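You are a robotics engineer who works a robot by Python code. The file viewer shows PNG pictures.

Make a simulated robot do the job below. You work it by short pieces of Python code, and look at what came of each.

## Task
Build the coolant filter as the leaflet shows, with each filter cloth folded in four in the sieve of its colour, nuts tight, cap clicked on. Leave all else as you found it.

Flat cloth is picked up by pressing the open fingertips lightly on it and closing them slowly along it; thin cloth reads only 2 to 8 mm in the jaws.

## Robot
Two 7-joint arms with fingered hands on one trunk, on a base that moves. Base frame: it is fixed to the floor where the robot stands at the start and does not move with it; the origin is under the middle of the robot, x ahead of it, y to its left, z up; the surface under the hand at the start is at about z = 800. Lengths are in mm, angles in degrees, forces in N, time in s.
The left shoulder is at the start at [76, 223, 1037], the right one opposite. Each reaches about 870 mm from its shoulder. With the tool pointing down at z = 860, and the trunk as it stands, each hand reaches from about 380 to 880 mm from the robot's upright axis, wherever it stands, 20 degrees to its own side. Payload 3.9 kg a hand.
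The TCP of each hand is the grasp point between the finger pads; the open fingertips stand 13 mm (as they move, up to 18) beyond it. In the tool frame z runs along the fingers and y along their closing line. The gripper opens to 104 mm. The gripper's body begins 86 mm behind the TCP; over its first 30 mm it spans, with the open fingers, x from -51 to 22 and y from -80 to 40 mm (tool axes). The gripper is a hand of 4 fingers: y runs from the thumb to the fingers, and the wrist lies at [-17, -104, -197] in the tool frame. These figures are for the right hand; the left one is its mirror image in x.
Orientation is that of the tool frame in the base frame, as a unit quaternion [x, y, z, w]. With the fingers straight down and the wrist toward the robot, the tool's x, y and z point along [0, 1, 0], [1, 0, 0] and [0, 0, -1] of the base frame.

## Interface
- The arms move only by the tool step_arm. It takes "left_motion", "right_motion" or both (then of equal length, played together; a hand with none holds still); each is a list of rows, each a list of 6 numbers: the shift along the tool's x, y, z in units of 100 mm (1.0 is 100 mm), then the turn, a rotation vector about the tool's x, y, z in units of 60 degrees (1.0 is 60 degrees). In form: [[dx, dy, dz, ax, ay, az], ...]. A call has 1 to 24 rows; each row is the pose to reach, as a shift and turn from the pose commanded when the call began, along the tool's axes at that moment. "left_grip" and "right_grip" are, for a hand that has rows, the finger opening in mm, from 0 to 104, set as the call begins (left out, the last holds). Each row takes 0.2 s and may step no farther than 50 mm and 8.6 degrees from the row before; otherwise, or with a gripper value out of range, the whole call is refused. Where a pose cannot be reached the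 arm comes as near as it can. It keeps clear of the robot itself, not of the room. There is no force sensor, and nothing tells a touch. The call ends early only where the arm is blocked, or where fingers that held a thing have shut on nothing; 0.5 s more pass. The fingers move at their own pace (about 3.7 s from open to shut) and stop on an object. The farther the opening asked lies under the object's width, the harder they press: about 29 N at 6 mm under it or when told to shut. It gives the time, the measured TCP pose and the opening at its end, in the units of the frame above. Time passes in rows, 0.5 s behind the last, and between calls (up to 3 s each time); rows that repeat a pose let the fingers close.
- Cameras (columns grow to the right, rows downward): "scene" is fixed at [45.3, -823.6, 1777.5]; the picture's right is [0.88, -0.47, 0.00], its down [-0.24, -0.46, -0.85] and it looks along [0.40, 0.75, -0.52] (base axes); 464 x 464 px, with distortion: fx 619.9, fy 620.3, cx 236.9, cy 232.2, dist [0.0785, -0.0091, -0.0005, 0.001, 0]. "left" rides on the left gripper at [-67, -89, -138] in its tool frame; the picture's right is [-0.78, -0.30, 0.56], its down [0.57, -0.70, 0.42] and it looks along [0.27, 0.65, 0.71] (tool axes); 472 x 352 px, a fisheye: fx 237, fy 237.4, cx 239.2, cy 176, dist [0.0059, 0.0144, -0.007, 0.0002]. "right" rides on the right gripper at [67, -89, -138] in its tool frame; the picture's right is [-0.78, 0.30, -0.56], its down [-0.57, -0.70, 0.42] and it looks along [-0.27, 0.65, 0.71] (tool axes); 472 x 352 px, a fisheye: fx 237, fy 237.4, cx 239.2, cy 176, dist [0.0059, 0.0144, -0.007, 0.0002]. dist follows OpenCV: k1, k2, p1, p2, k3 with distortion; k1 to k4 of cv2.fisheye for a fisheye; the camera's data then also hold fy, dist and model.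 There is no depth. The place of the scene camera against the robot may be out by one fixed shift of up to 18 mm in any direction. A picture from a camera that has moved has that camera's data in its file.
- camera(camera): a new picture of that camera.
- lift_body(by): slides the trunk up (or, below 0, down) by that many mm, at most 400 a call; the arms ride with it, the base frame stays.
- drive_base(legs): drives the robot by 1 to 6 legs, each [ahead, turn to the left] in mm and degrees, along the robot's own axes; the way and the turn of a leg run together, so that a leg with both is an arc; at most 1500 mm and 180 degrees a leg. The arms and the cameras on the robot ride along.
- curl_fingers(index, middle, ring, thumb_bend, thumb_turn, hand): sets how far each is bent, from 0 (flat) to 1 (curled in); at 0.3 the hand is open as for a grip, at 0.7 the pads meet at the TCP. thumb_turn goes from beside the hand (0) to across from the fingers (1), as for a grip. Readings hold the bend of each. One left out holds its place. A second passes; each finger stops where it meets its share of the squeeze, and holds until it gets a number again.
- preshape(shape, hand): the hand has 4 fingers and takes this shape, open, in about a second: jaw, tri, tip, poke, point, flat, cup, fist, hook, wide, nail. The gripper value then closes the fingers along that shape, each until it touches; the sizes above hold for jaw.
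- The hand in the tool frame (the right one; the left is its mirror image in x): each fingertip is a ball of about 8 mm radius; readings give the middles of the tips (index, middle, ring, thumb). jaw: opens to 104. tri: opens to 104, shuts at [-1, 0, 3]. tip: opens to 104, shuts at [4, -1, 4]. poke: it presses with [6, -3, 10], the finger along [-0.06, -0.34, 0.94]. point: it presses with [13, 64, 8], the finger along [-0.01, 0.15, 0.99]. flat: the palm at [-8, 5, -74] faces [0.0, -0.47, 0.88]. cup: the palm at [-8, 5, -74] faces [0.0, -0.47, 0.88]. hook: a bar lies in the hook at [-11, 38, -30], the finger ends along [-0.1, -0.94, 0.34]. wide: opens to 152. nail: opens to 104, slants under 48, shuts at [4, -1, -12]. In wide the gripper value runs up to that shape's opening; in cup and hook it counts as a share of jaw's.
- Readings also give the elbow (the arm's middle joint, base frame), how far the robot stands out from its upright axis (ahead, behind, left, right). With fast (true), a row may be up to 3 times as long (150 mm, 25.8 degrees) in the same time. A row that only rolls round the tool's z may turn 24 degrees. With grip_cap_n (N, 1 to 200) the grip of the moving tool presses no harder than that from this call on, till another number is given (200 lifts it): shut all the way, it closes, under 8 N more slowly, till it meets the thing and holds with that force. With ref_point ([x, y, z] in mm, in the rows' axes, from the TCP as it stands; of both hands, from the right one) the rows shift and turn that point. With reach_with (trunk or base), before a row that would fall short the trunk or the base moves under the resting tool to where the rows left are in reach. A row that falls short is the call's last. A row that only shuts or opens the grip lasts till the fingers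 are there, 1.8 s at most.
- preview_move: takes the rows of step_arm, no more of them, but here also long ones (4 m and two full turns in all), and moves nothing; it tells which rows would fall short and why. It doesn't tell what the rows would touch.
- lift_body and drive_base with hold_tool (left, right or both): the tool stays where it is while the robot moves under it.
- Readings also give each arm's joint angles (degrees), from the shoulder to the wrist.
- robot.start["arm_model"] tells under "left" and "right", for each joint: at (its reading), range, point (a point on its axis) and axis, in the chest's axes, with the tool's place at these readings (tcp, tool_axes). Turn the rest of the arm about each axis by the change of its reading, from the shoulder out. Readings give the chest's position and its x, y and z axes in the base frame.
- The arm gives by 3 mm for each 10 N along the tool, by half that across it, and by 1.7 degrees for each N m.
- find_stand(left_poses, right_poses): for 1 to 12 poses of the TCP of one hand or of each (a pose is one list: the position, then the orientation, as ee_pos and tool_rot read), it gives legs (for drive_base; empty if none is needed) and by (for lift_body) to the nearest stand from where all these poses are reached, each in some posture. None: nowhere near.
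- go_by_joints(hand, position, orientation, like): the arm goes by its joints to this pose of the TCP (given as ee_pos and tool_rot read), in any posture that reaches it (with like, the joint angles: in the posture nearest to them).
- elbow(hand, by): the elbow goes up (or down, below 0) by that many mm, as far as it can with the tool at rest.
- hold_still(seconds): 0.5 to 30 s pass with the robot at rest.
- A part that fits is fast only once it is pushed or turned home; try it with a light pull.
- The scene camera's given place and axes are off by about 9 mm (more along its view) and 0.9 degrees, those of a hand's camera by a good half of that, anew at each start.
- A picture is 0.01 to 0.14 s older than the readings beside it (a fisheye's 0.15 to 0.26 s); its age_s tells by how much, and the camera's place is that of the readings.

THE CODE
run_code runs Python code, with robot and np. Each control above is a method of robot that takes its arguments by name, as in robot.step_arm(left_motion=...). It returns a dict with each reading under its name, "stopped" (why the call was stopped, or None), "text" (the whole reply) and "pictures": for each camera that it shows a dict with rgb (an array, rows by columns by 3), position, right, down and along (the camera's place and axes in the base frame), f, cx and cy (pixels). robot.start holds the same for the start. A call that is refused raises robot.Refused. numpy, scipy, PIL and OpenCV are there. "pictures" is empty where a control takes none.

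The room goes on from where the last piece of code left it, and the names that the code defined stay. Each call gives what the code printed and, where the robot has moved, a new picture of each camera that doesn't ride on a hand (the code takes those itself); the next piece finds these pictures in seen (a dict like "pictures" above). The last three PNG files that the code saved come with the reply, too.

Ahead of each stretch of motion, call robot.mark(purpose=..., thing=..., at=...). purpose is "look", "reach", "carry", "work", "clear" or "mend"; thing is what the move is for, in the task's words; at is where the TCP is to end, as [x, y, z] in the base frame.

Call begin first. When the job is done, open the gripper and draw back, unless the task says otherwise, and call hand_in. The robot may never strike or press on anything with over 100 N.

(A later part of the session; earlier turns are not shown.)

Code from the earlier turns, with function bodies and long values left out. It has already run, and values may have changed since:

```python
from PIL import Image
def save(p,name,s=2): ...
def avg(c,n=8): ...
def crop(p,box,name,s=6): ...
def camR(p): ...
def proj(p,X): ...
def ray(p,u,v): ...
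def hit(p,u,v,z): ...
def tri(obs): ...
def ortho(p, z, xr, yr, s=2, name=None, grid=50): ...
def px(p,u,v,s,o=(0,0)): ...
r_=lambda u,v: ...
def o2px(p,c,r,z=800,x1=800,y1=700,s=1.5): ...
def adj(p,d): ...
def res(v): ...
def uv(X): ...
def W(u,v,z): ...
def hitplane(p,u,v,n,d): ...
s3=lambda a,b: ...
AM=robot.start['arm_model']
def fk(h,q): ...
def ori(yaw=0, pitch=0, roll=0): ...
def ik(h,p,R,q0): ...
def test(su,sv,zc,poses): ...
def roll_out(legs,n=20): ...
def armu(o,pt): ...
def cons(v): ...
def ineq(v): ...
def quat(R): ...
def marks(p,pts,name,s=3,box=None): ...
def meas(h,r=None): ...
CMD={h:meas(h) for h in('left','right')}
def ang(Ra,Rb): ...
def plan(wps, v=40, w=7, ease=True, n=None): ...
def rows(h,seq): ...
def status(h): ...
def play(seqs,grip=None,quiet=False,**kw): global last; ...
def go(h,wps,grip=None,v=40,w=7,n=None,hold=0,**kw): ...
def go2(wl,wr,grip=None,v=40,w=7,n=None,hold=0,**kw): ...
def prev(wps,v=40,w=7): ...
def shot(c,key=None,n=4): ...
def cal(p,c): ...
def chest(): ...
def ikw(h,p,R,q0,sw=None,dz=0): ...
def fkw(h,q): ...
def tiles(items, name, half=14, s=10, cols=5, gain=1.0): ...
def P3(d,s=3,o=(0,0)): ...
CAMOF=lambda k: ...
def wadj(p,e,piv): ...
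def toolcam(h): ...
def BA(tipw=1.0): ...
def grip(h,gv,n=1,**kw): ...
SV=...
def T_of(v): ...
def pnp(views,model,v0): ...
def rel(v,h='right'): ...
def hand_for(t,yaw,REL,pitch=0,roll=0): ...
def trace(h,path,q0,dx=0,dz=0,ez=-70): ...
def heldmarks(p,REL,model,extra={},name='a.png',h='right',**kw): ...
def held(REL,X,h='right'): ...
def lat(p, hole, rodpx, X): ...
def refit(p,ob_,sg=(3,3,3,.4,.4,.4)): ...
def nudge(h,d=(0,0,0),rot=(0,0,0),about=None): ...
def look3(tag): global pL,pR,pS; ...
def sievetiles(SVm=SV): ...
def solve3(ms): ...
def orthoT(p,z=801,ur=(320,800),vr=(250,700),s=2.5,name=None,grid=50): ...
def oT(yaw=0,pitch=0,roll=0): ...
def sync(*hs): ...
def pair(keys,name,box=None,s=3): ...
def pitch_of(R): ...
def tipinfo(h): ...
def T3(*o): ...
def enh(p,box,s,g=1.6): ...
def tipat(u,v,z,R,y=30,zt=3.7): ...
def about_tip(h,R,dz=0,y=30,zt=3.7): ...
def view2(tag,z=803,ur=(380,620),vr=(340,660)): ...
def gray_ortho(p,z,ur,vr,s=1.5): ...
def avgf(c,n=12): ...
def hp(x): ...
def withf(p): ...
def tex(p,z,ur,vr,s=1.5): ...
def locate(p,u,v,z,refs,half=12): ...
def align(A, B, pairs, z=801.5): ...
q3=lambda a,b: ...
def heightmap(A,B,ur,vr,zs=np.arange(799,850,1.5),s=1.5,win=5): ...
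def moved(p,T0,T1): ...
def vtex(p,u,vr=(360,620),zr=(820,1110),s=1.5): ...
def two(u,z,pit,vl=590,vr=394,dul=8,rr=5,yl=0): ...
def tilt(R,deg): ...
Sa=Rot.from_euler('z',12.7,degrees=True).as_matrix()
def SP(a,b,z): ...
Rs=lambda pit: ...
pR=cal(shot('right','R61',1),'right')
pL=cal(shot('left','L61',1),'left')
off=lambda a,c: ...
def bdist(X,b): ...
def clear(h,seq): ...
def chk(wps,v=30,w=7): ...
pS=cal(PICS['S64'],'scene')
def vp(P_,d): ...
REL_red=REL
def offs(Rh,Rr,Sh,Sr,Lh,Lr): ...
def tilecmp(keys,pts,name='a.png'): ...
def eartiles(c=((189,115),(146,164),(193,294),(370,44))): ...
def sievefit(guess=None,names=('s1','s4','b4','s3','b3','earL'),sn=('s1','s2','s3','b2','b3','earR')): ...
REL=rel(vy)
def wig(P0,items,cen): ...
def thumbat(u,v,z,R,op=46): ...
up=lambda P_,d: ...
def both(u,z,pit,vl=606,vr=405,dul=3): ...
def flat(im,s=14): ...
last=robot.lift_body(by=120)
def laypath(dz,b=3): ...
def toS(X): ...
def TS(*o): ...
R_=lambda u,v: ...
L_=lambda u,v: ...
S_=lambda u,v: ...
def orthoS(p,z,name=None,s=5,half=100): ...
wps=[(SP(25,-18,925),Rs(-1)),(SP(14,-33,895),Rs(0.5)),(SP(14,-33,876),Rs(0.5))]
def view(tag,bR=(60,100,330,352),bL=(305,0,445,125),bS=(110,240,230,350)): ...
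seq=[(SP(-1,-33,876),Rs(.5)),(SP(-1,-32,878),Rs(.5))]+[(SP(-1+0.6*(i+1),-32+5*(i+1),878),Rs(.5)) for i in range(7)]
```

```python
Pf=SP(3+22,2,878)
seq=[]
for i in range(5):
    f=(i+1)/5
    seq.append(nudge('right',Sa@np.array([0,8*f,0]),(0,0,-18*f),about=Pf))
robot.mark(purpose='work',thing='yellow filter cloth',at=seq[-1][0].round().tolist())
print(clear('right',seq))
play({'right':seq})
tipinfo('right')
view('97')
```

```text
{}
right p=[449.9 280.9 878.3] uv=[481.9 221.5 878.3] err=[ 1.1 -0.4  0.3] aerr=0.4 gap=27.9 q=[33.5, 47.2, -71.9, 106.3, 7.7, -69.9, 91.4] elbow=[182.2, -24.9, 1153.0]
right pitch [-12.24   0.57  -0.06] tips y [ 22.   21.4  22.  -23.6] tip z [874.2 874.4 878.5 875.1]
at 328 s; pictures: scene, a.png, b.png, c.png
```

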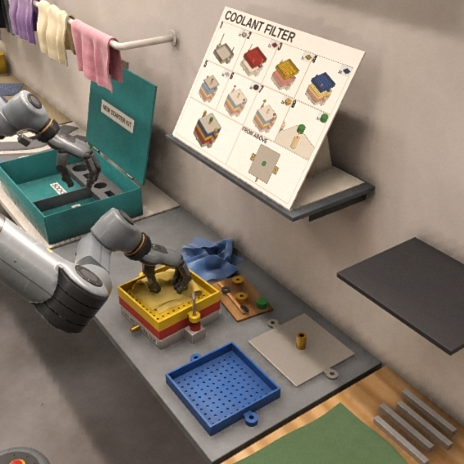

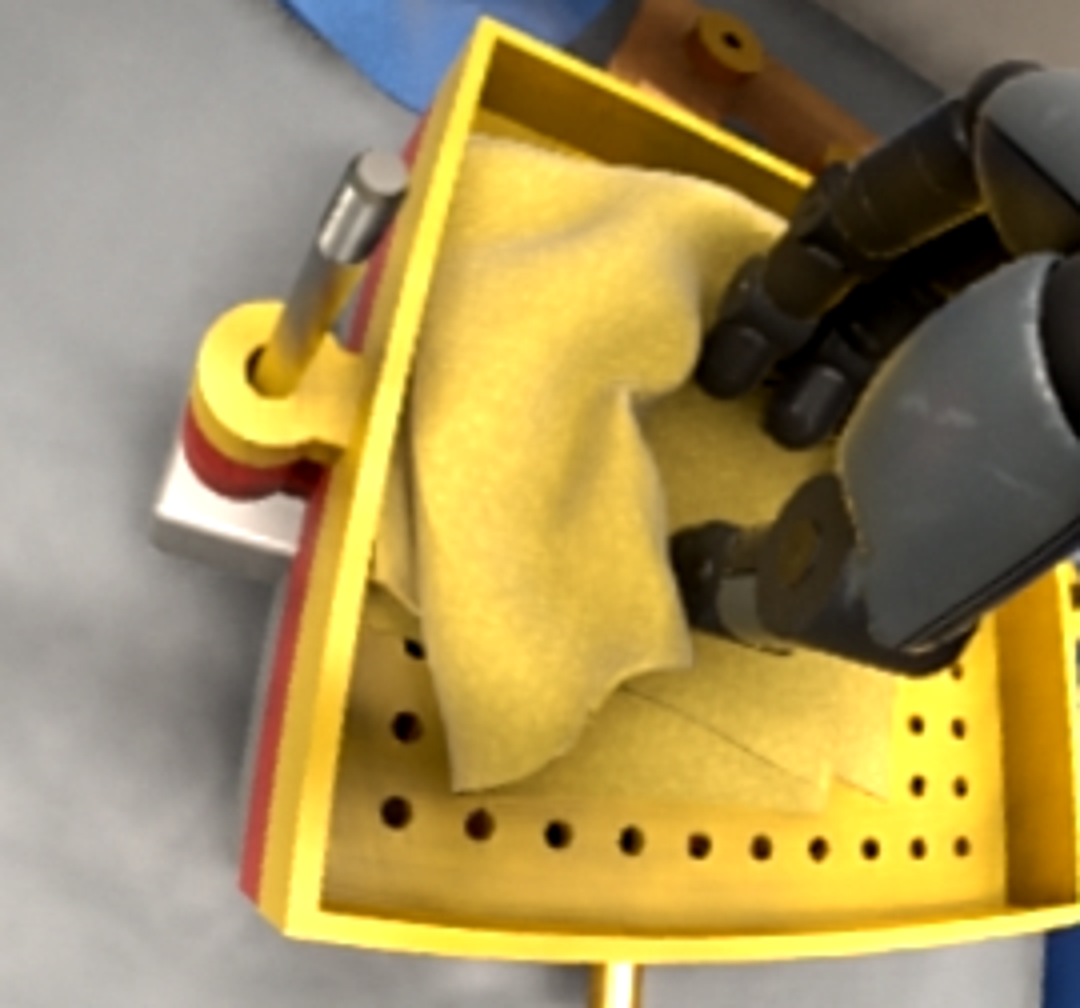

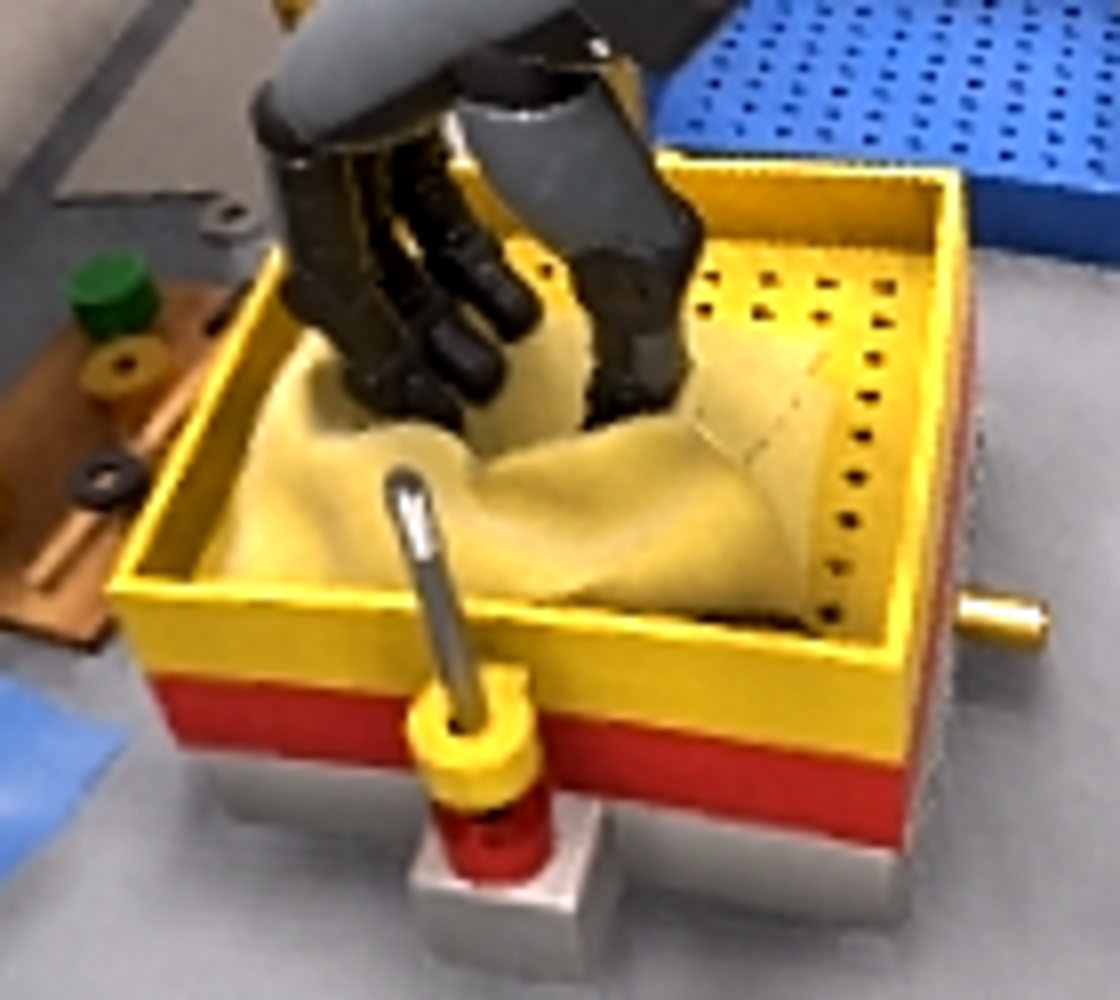

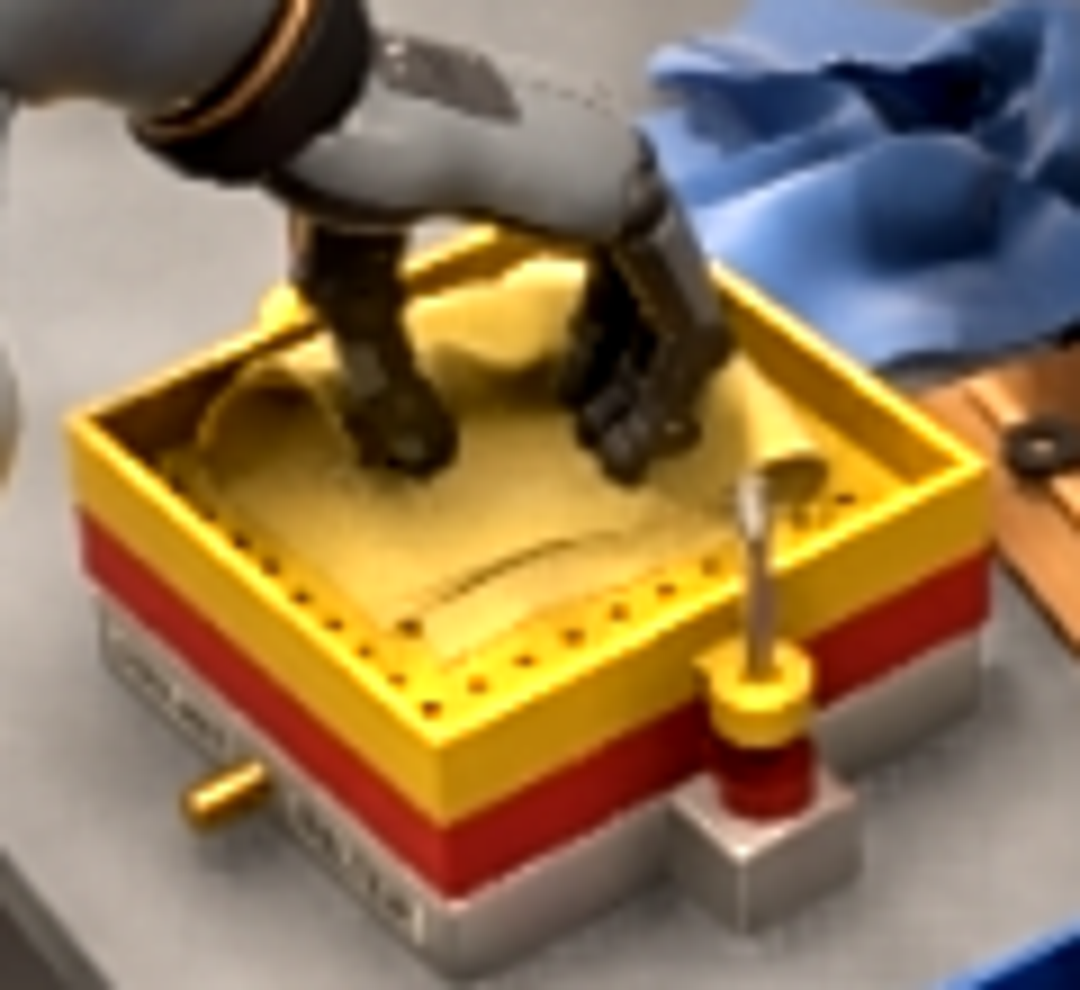

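```python
p0,R0=CMD['right']
wps=[(p0+Sa@np.array([0,-6,3.]),R0),(SP(8,2,905),Rs(0)@np.eye(3) if False else ori(2,0)),(SP(25,-30,965),Rs(2))]
chk({'right':wps})
robot.mark(purpose='clear',thing='yellow filter cloth',at=wps[-1][0].round().tolist())
go('right',wps,v=18,w=5)
view('98',bR=(40,100,310,352))
orthoS(pR,868,'d.png')
```

```text
right close: {}
5 rows; every row is in reach
right fingertips at the last pose, as now bent (base frame): [[500.0, 253.0, 962.0], [503.0, 233.0, 962.0], [508.0, 214.0, 966.0], [458.0, 234.0, 962.0]]
right p=[480.3 239.3 965.9] uv=[506.8 176.3 965.9] err=[ 1.1 -0.   0.9] aerr=0.3 gap=27.9 q=[38.7, 65.1, -67.0, 117.3, 22.7, -55.6, 72.0] elbow=[178.1, -82.0, 1229.9]
at 329 s; pictures: scene, b.png, c.png, d.png
```

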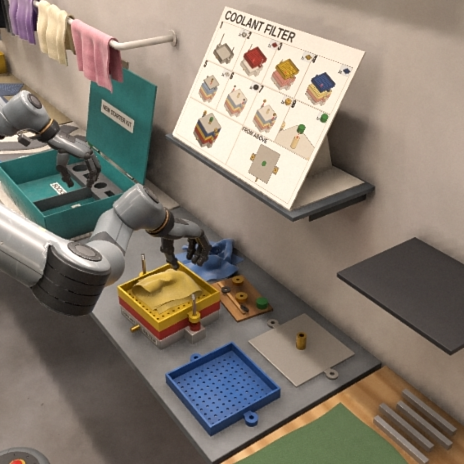

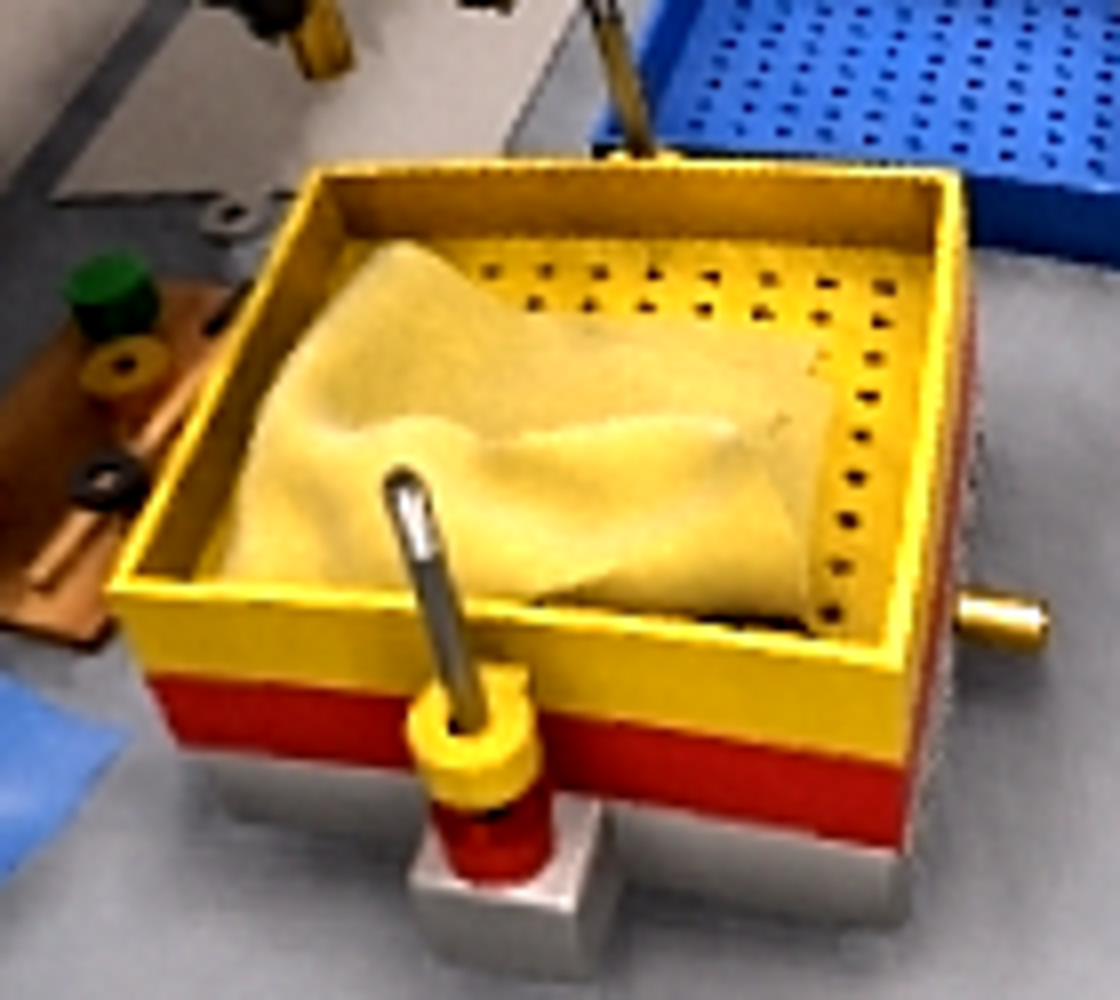

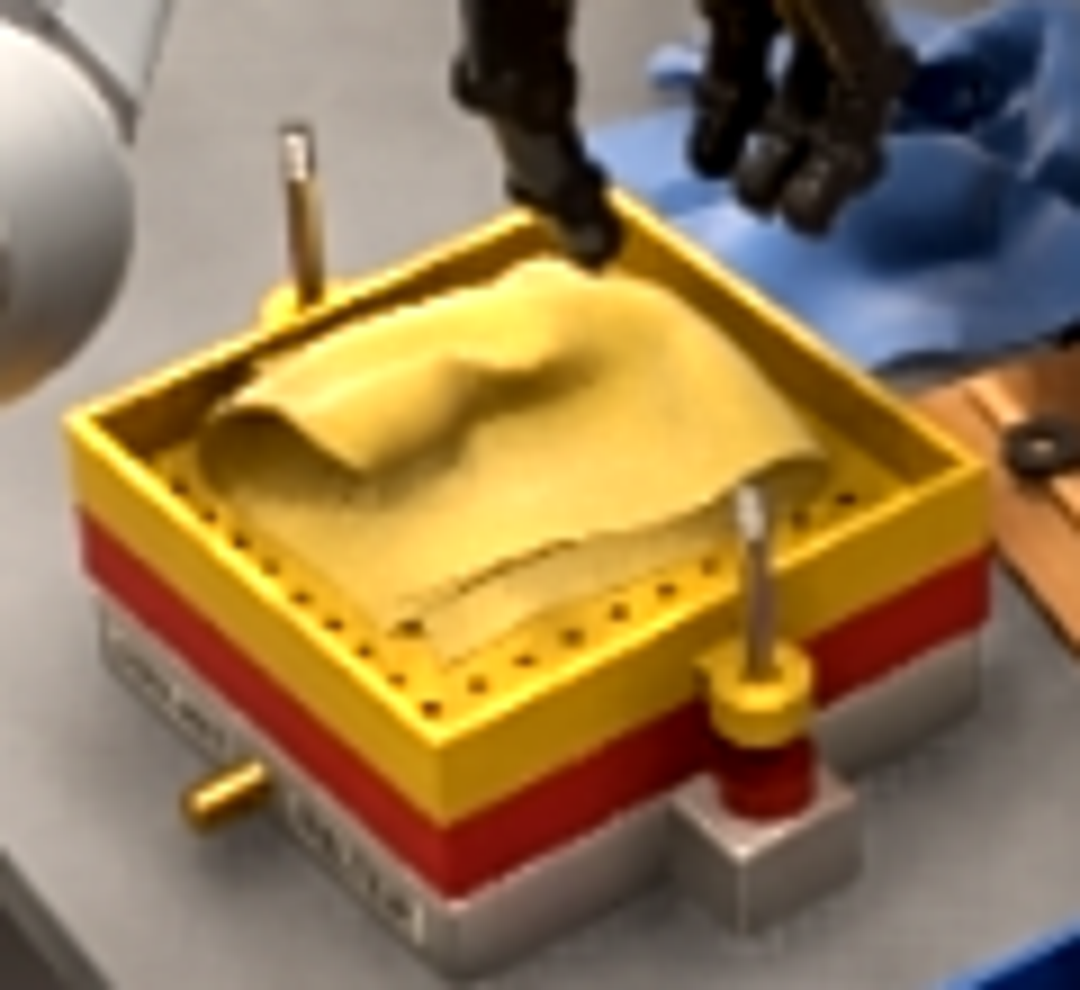

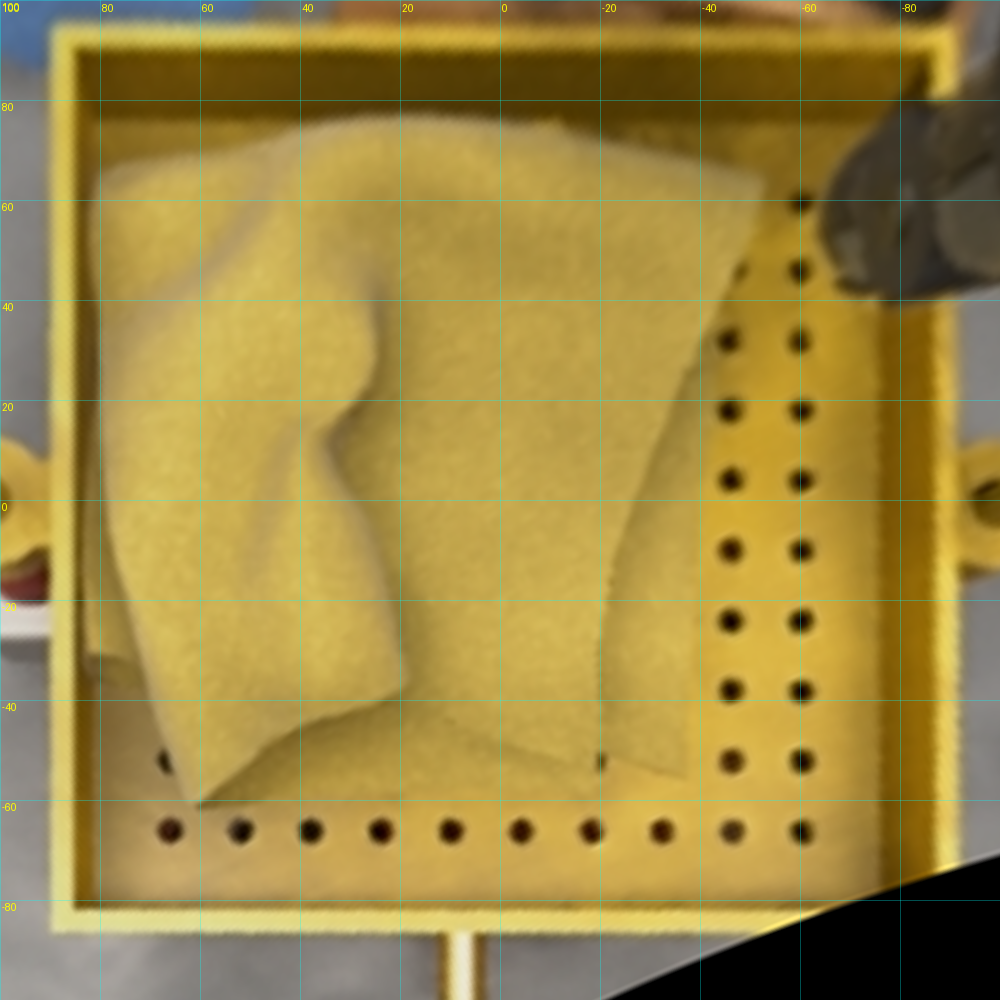

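```python
print(SV); print(REL_red); print(REL)
save(pR,'a.png',2)
print({k:v for k,v in last.items() if k not in('pictures','text')})
```

```text
{'s1': (85.0, 85.0, 25.3), 's2': (85.0, -85.0, 25.3), 's3': (-85.0, -85.0, 25.3), 's4': (-85.0, 85.0, 25.3), 'b1': (85.0, 85.0, 0), 'b2': (85.0, -85.0, 0), 'b3': (-85.0, -85.0, 0), 'b4': (-85.0, 85.0, 0), 'earL': (0, 101.4, 12), 'earR': (0, -101.4, 12)}
(array([-11.4007328 ,  71.91105169,  50.44390703]), array([[-0.14856385,  0.98714032, -0.05901508],
       [ 0.90143913,  0.15972077,  0.40236399],
       [ 0.40661565,  0.00657824, -0.91357564]]))
(array([-16.54014908,  70.64705287,  44.40644841]), array([[-0.19846315,  0.97789485, -0.06583343],
       [ 0.91194827,  0.20885537,  0.35317104],
       [ 0.3591138 ,  0.01005476, -0.93323961]]))
{'stopped': None, 'time_s': 329.4, 'left_ee_pos': [354.7, 614.8, 1020.2], 'left_tool_rot': [0.822, 0.569, 0.002, -0.001], 'left_finger_gap': 30.9, 'left_shape': 'jaw', 'left_bend': [0.58, 0.59, 0.58, 0.58, 1.0], 'left_fingertips': [[-8.9, 22.8, 3.9], [10.2, 23.0, 3.1], [30.5, 23.2, 1.1], [0.0, -23.9, 2.9]], 'left_joint angles': [-61.6, 133.3, 26.4, 126.4, 15.8, -15.0, 93.2], 'left_elbow': [44.9, 815.1, 1447.1], 'right_ee_pos': [480.3, 239.3, 965.9], 'right_tool_rot': [0.624, 0.781, 0.015, 0.013], 'right_finger_gap': 27.9, 'right_shape': 'jaw', 'right_bend': [0.59, 0.59, 0.6, 0.59, 1.0], 'right_fingertips': [[8.4, 22.0, 4.3], [-10.9, 21.9, 4.4], [-31.5, 22.0, 0.0], [-0.2, -23.6, 3.0]], 'right_joint angles': [38.7, 65.1, -67.0, 117.3, 22.7, -55.6, 72.0], 'right_elbow': [178.1, -82.0, 1229.9], "right joints allow a turn about the tool's z of": [110.0, -40.0], 'trunk travel left (down, up)': [-773.0, 167.0], 'robot x, y, heading': [-95.1, 350.8, 6.1], 'stands out': [620.0, 240.0, 530.0, 520.0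], 'chest position': [-93.8, 348.2, 1320.4], 'chest axes': [[0.9946, 0.1042, -0.0001], [-0.1042, 0.9946, 0.0], [0.0001, 0.0, 1.0]]}
at 329 s; pictures: a.png
```

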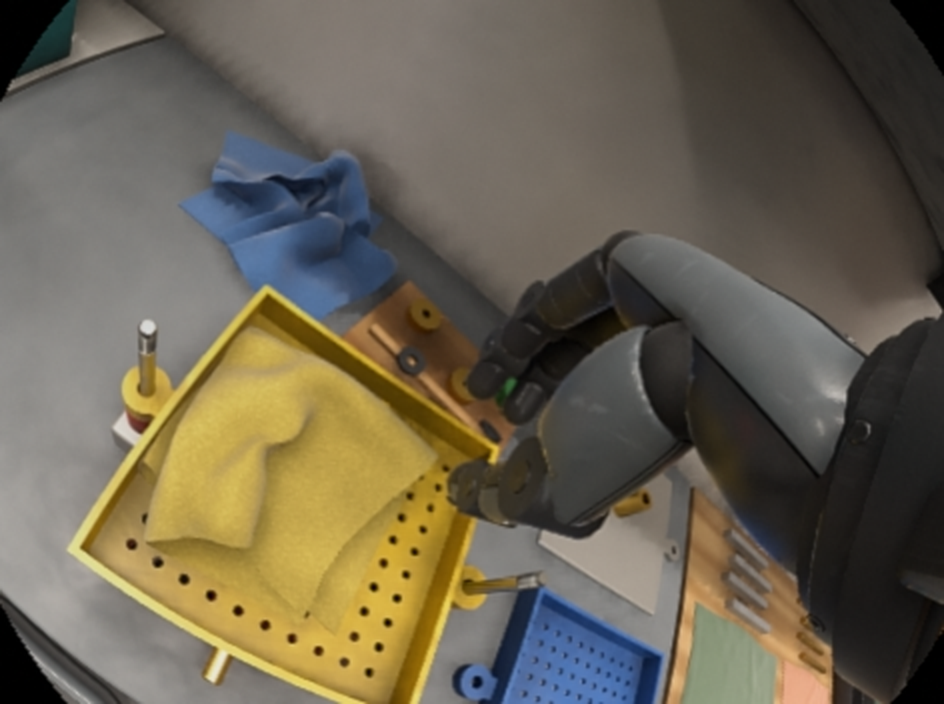

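```python
v0=np.array([455,-7.5,801,7.6,0,0.])
t_,R_b=T_of(v0)
it=[('R '+n,pR,proj(pR,t_+R_b@np.array(SV[n]))[0]) for n in('s1','s2','earL')]+[('S '+n,pS,proj(pS,t_+R_b@np.array(SV[n]))[0]) for n in('s1','s2','s3','s4','b2','b3','b4','earR','earL')]
tiles(it,'a.png',half=9,s=13,cols=6)
G=hand_for(v0[:3],v0[3],REL_red); print(G[0],uv(G[0]),pitch_of(G[1]))
Gh=(G[0]+[0,0,45]+G[1]@np.array([0,0,-10]),G[1])
wps=[(W(440,60,965),oT(-3,12)),Gh]
chk({'right':wps})
print(robot.preview_move(right_motion=rows('right',[wps[0],Gh,G,up(G,20),up(G,60),up(G,100),up(G,150)]))['text'])
```

```text
[368.81055664 -19.56851773 817.4770918 ] [363.3 -66.3 817.5] [10.35 23.73 -3.7 ]
right close: {}
12 rows; every row is in reach
right fingertips at the last pose, as now bent (base frame): [[385.0, -6.0, 877.0], [390.0, -25.0, 878.0], [394.0, -44.0, 883.0], [348.0, -27.0, 860.0]]
every row is in reach
right fingertips at the last pose, as now bent (base frame): [[389.0, -5.0, 973.0], [394.0, -24.0, 974.0], [398.0, -44.0, 979.0], [351.0, -26.0, 956.0]]
at 329 s; pictures: scene, a.png
```

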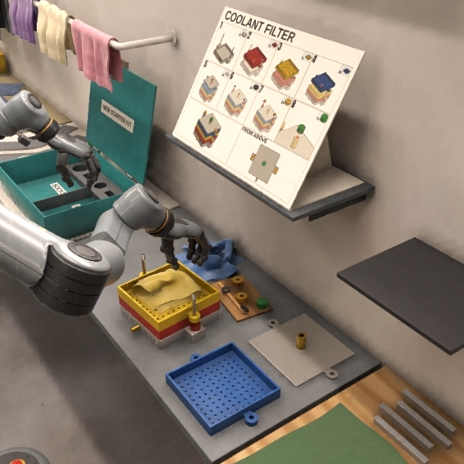

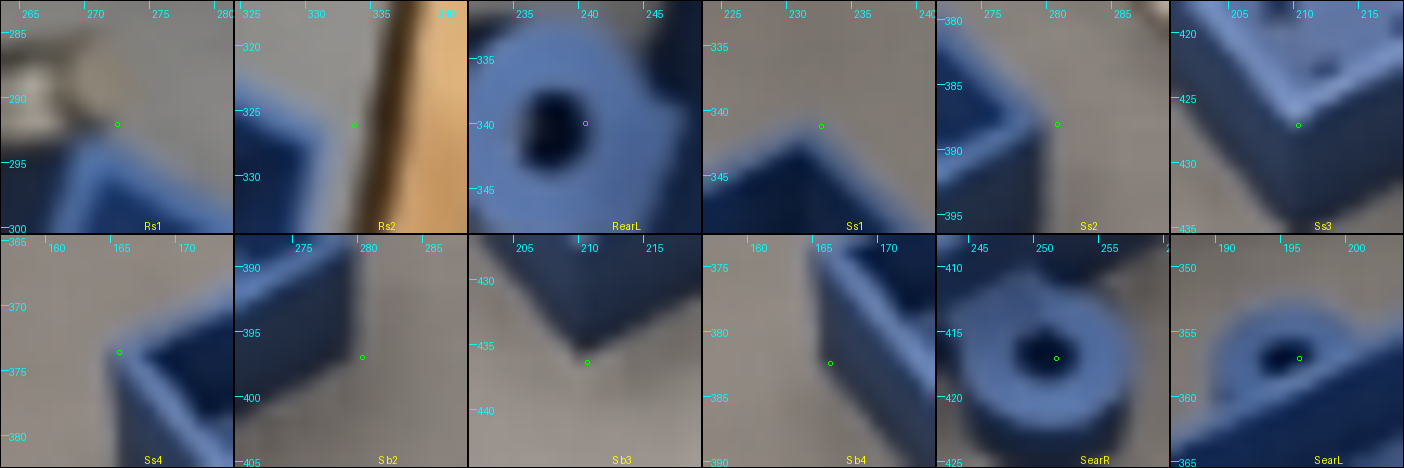

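```python
robot.mark(purpose='reach',thing='blue sieve',at=G[0].round().tolist())
go('right',wps,grip=32,v=35,w=6)
look3('100')
it=[('R '+n,pR,proj(pR,t_+R_b@np.array(SV[n]))[0]) for n in('s1','s2','s4','b4','earL','earR')]+[('S '+n,pS,proj(pS,t_+R_b@np.array(SV[n]))[0]) for n in('s1','s2','s3','b2','b3','earR')]
tiles(it,'a.png',half=9,s=13,cols=6)
save(pR,'b.png',2)
```

```text
right p=[366.5 -19.1 872.4] uv=[361.1 -65.5 872.4] err=[1.7 1.1 0.8] aerr=0.6 gap=32.0 q=[13.9, 94.0, -77.1, 97.5, -89.6, -34.5, 172.8] elbow=[62.9, -150.1, 1315.9]
at 332 s; pictures: scene, a.png, b.png
```

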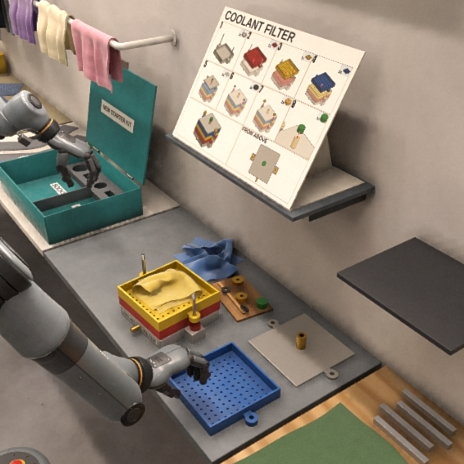

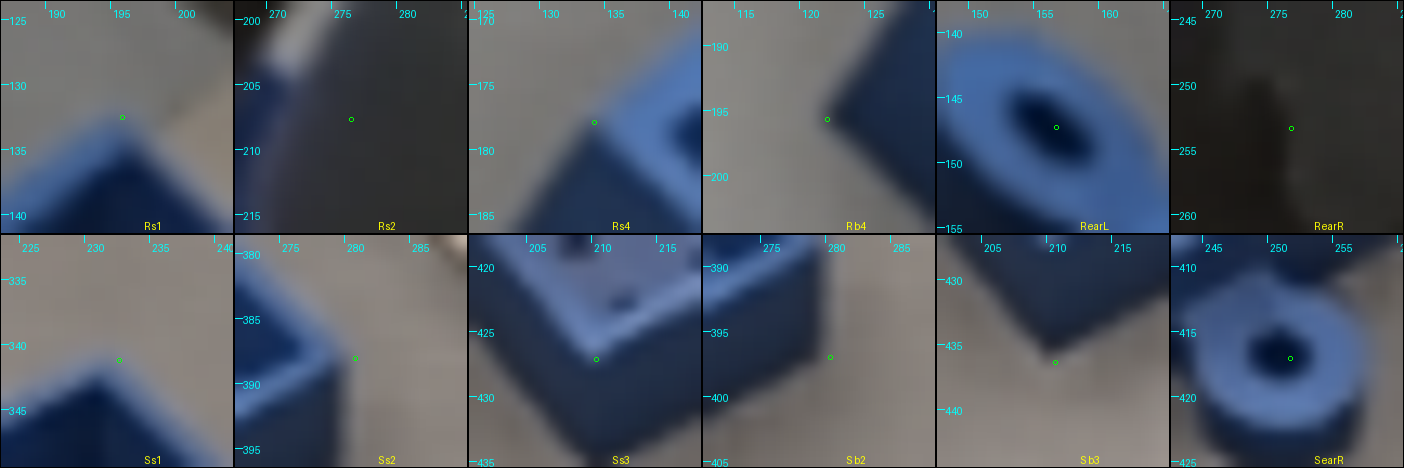

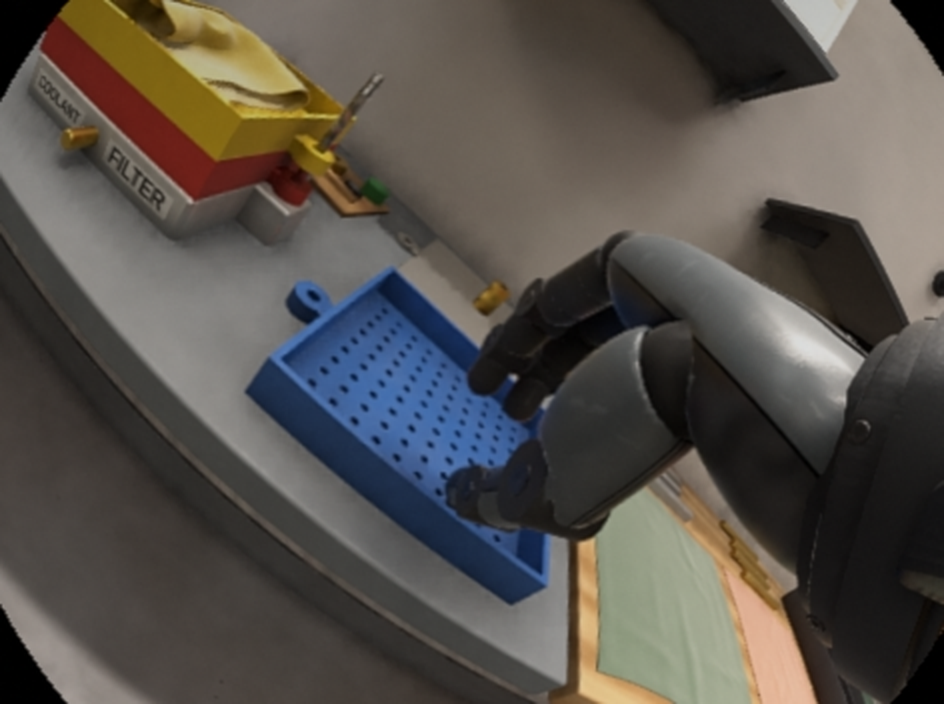

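```python
G2=(G[0]+R_b@np.array([2.5,0,0])+[0,0,2.0]-np.array([1.0,0.6,0]),G[1])
T=np.array([[8,18.7,4],[-11,18.7,4],[-30.5,18.7,0],[0,-18.7,3]])
print(((T@G2[1].T+G2[0]-t_)@R_b).round(1))
go('right',[up(G2,28),up(G2,10),G2],grip=19,v=7,w=5)
tipinfo('right')
grip('right',0,4)
tipinfo('right')
look3('101')
save(pR,'b.png',2)
v1=sievefit(v0,names=('s1','s4','b4','s3','b3','earL'))
```

```text
[[ -68.3    9.9   21.9]
 [ -65.5   -8.9   23. ]
 [ -64.2  -28.1   27.8]
 [-101.2   -4.     8.2]]
right p=[369.3 -19.5 862.4] uv=[363.8 -66.3 862.4] err=[-1.   0.3 42.9] aerr=0.6 gap=19.0 q=[18.6, 92.0, -82.8, 95.1, -89.8, -35.9, 173.3] elbow=[72.0, -148.0, 1309.0]
right pitch [10.4  23.81 -4.26] tips y [ 14.2  14.6  18.1 -14.4] tip z [864.8 866.6 871.6 854.9]
right p=[369.3 -19.6 862.3] uv=[363.8 -66.4 862.3] err=[-1.   0.2 42.8] aerr=0.6 gap=0.0 q=[18.5, 92.0, -82.7, 95.1, -89.8, -35.9, 173.3] elbow=[72.0, -148.0, 1309.0]
right pitch [10.4  23.81 -4.26] tips y [ 6.5  4.8  3.9 -5.3] tip z [860.9 862.6 866.  858. ]
at 335 s; pictures: scene, b.png, a.png
```

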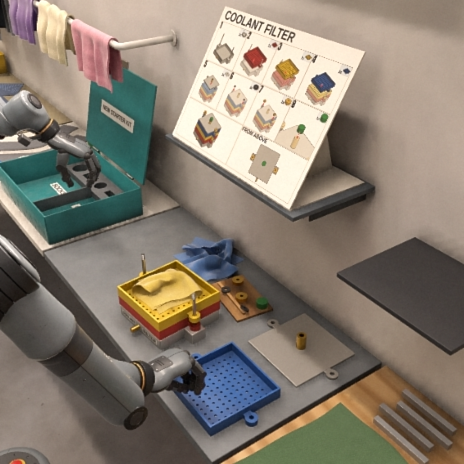

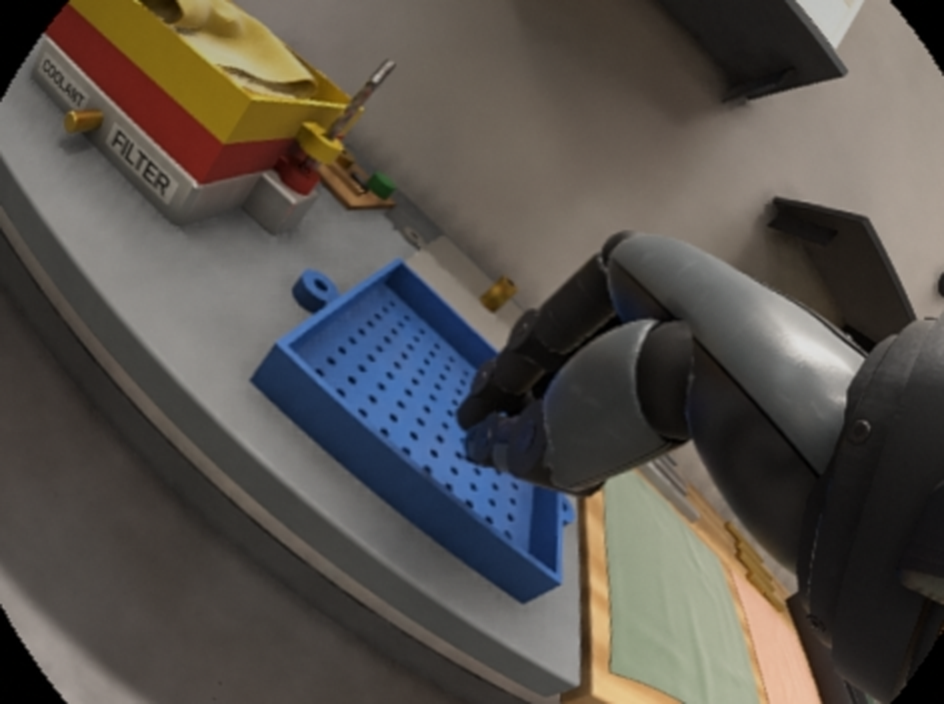

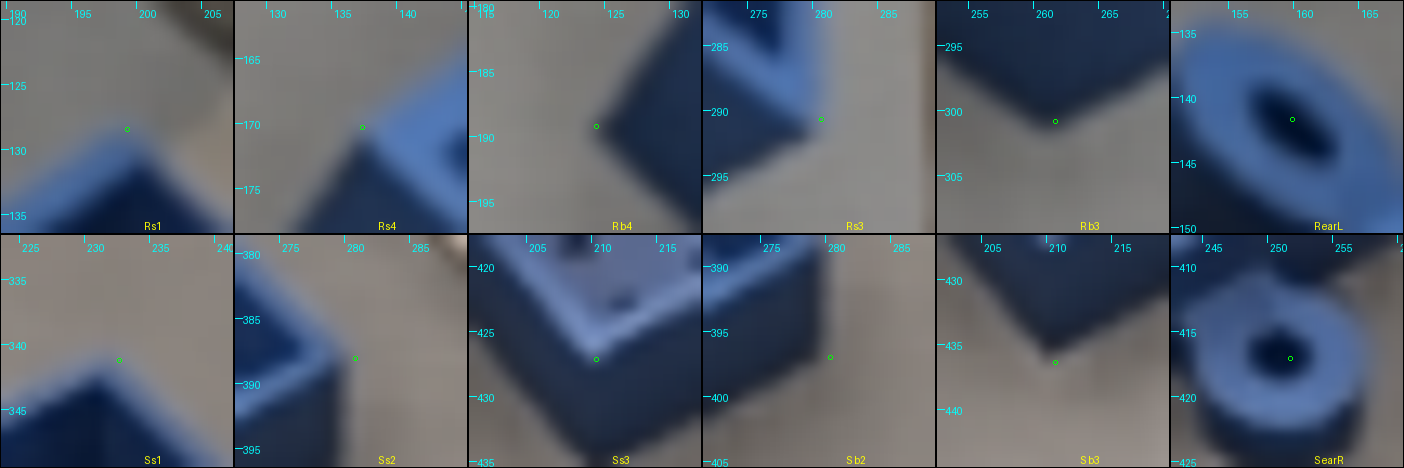

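```python
print(last['text'][:600])
sync('right')
print(AM['right']['range'])
q0=np.array(last['right_joint angles']); Rb=chest()[1]
for dz in(0,-60,-120,60):
  for ez in(0,-60,-120,-180,-240,60):
    q,e,el=ikw('right',G2[0],G2[1],q0,chest()[0][2]+dz+ez,dz)
    print(dz,ez,round(e,1),q.round(0),el.round(0))
print(robot.preview_move(right_motion=rows('right',[up(G2,28),up(G2,10),G2]))['text'])
```

```text
time_s: 335.2
left_ee_pos: [354.5, 614.9, 1020.2]
left_tool_rot: [0.822, 0.569, 0.003, -0.002]
left_finger_gap: 30.9
left_shape: jaw
left_bend: [0.58, 0.59, 0.58, 0.58, 1.0]
left_fingertips: [[-8.9, 22.8, 3.9], [10.2, 23.0, 3.1], [30.5, 23.2, 1.1], [0.0, -23.9, 2.9]]
left_joint angles: [-61.8, 133.3, 26.6, 126.4, 15.7, -15.0, 93.3]
left_elbow: [45.9, 815.1, 1447.1]
right_ee_pos: [369.3, -19.6, 862.3]
right_tool_rot: [0.583, 0.785, 0.145, 0.151]
right_finger_gap: 0.0
right_shape: jaw
right_bend: [0.7, 0.71, 0.71, 0.7, 1.0]
right_fingertips: [[7.2, 6.5, 3.9], [-11.3, 4.8, 2.6], [-29.5, 3.9, -0.1
[[-66.0, 170.0], [-23.0, 147.0], [-147.0, 147.0], [2.0, 144.0], [-164.0, 164.0], [-115.0, 115.0], [-172.0, 172.0]]
0 0 12.2 [ 16.  84. -81.  89. -88. -37. 169.] [  76. -142. 1269.]
0 -60 12.1 [ 11.  84. -75.  88. -90. -35. 169.] [  67. -144. 1264.]
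0 -120 12.3 [  6.  83. -68.  88. -92. -33. 169.] [  57. -145. 1259.]
0 -180 12.7 [  2.  82. -62.  88. -94. -31. 169.] [  47. -145. 1253.]
0 -240 13.3 [ -3.  80. -56.  88. -97. -29. 169.] [  37. -145. 1247.]
0 60 12.5 [ 20.  85. -87.  89. -86. -38. 169.] [  84. -141. 1273.]
-60 0 8.8 [  2.  93. -63.  99. -89. -31. 169.] [  47. -153. 1251.]
-60 -60 9.0 [ -9.  91. -49.  98. -92. -27. 169.] [  30. -155. 1240.]
-60 -120 9.8 [-16.  88. -39.  98. -95. -24. 169.] [  14. -155. 1229.]
-60 -180 10.9 [-21.  85. -32.  98. -98. -21. 169.] [   1. -154. 1220.]
-60 -240 12.1 [ -24.   82.  -27.   98. -101.  -18.  169.] [ -10. -153. 1211.]
-60 60 9.2 [ 14.  95. -77.  99. -86. -34. 169.] [  62. -150. 1260.]
-120 0 9.6 [-36.  95. -16. 106. -91. -21. 169.] [  -1. -157. 1217.]
-120 -60 10.2 [-39.  90. -10. 106. -94. -17. 169.] [ -17. -157. 1203.]
-120 -120 11.2 [-41.  86.  -6. 106. -97. -14. 169.] [ -31. -156. 1190.]
-120 -180 12.5 [ -41.   83.   -4.  106. -100.  -11.  169.] [ -42. -154. 1178.]
-120 -240 13.9 [ -41.   80.   -2.  107. -102.   -8.  169.] [ -51. -152. 1168.]
-120 60 9.7 [-30.  99. -25. 107. -87. -25. 169.] [  16. -155. 1231.]
60 0 20.3 [ 17.  74. -86.  77. -88. -40. 169.] [  89. -125. 1281.]
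60 -60 20.2 [ 16.  74. -83.  77. -89. -39. 169.] [  85. -125. 1279.]
60 -120 20.2 [ 14.  73. -81.  77. -90. -38. 169.] [  80. -126. 1277.]
60 -180 20.2 [ 12.  73. -78.  77. -91. -37. 169.] [  76. -126. 1274.]
60 -240 20.4 [ 10.  73. -75.  76. -93. -36. 169.] [  71. -126. 1272.]
60 60 20.4 [ 19.  74. -88.  77. -87. -40. 169.] [  93. -125. 1283.]
right hand would fall short: row 2, 3 (row 2: joint 7 at its end (1 is at the shoulder); short by 15.0 mm and 1.0 degrees; another posture of the arm reaches the last pose; with reach_with the robot looks for a place from which the rows are in reach)
right fingertips at the last pose, as now bent (base frame): [[375.0, -12.0, 818.0], [379.0, -29.0, 820.0], [382.0, -48.0, 823.0], [367.0, -22.0, 816.0]]
at 335 s; pictures: scene
```

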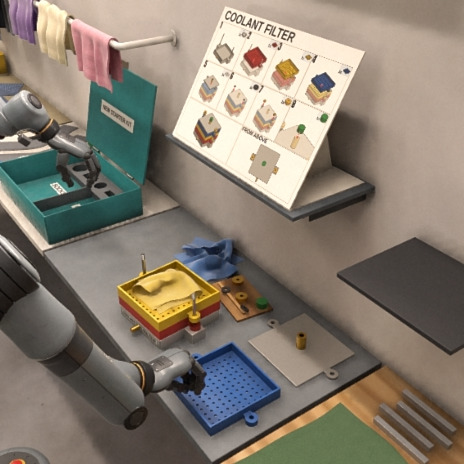

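```python
robot.mark(purpose='mend',thing='blue sieve',at=G2[0].round().tolist())
sync('right','left')
grip('right',19,1)
robot.mark(purpose='reach',thing='blue sieve',at=G2[0].round().tolist())
last=robot.lift_body(by=float(G2[0][2]+0.3-meas('right')[0][2])); print(last['stopped']); sync('right','left')
print(status('right')); tipinfo('right')
t,R=meas('right'); print(((np.array(last['right_fingertips'])@R.T+t-t_)@R_b).round(1))
look3('102'); save(pR,'b.png',2)
v1=sievefit(v0)
```

```text
right p=[369.3 -19.6 862.3] uv=[363.8 -66.4 862.3] err=[0. 0. 0.] aerr=0.0 gap=20.1 q=[18.5, 92.0, -82.7, 95.1, -89.8, -35.9, 173.3] elbow=[72.0, -148.0, 1309.0]
None
right p=[369.4 -19.7 820.7] uv=[363.9 -66.5 820.7] err=[0. 0. 0.] aerr=0.0 gap=20.1 q=[18.8, 92.1, -83.0, 95.1, -89.7, -36.0, 173.3] elbow=[71.9, -148.0, 1267.1]
right pitch [10.4  23.81 -4.26] tips y [ 17.3  16.9  18.8 -18.4] tip z [823.1 824.5 830.  810.7]
[[ -70.2    9.6   22.1]
 [ -68.    -8.5   23.5]
 [ -64.7  -28.8   29. ]
 [-102.    -3.2    9.7]]
at 337 s; pictures: scene, b.png, a.png
```

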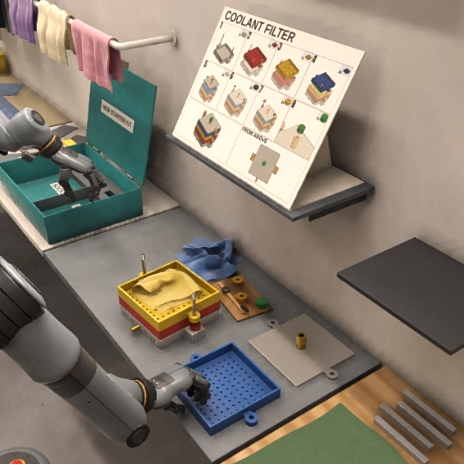

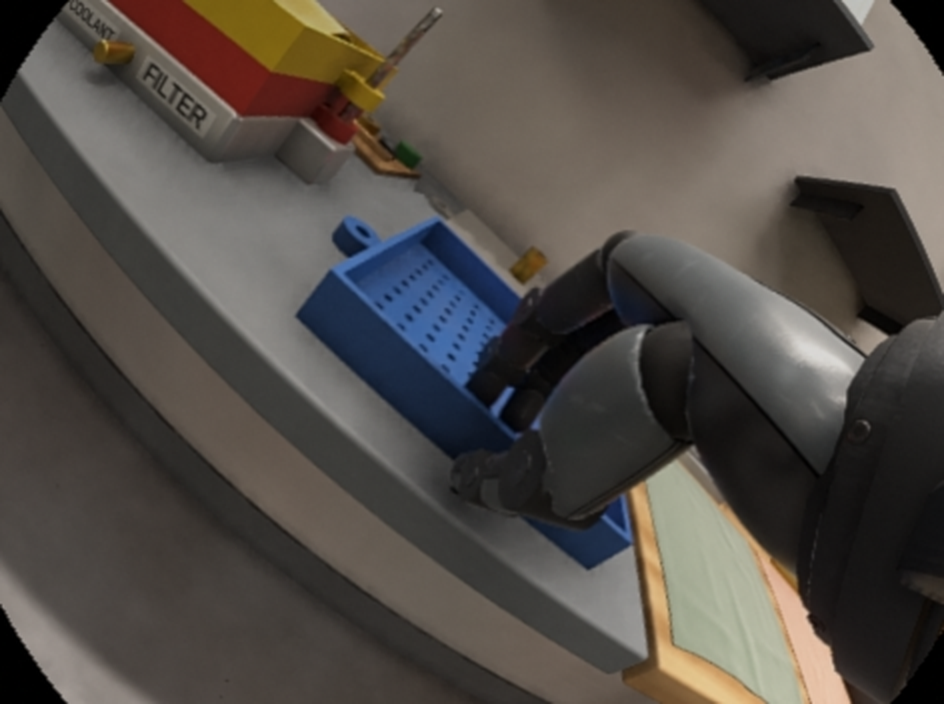

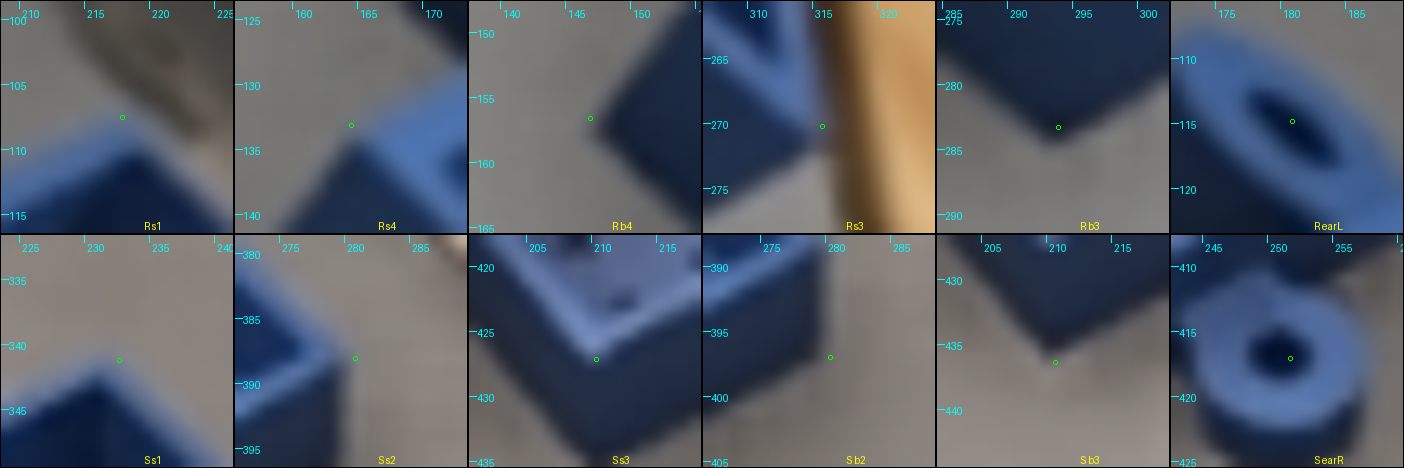

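```python
P=up(CMD['right'],-2.2)
play({'right':[P]*8},{'right':0})
print(last['time_s']); tipinfo('right')
t,R=meas('right'); print(((np.array(last['right_fingertips'])@R.T+t-t_)@R_b).round(1))
look3('103'); save(pR,'b.png',2)
v1=sievefit(v0)
```

```text
right p=[369.2 -19.8 817. ] uv=[363.7 -66.6 817. ] err=[-0.2 -0.1 -1.5] aerr=0.2 gap=1.0 q=[18.8, 91.6, -83.1, 94.6, -89.9, -35.9, 173.4] elbow=[72.8, -148.1, 1263.9]
339.1
right pitch [10.39 23.66 -4.23] tips y [ 8.1  4.7  3.7 -8.2] tip z [816.2 817.3 819.9 812.4]
[[-78.8   7.7  15.2]
 [-79.7 -11.4  16.3]
 [-78.7 -29.6  18.9]
 [-93.5  -2.3  11.4]]
at 339 s; pictures: scene, b.png, a.png
```

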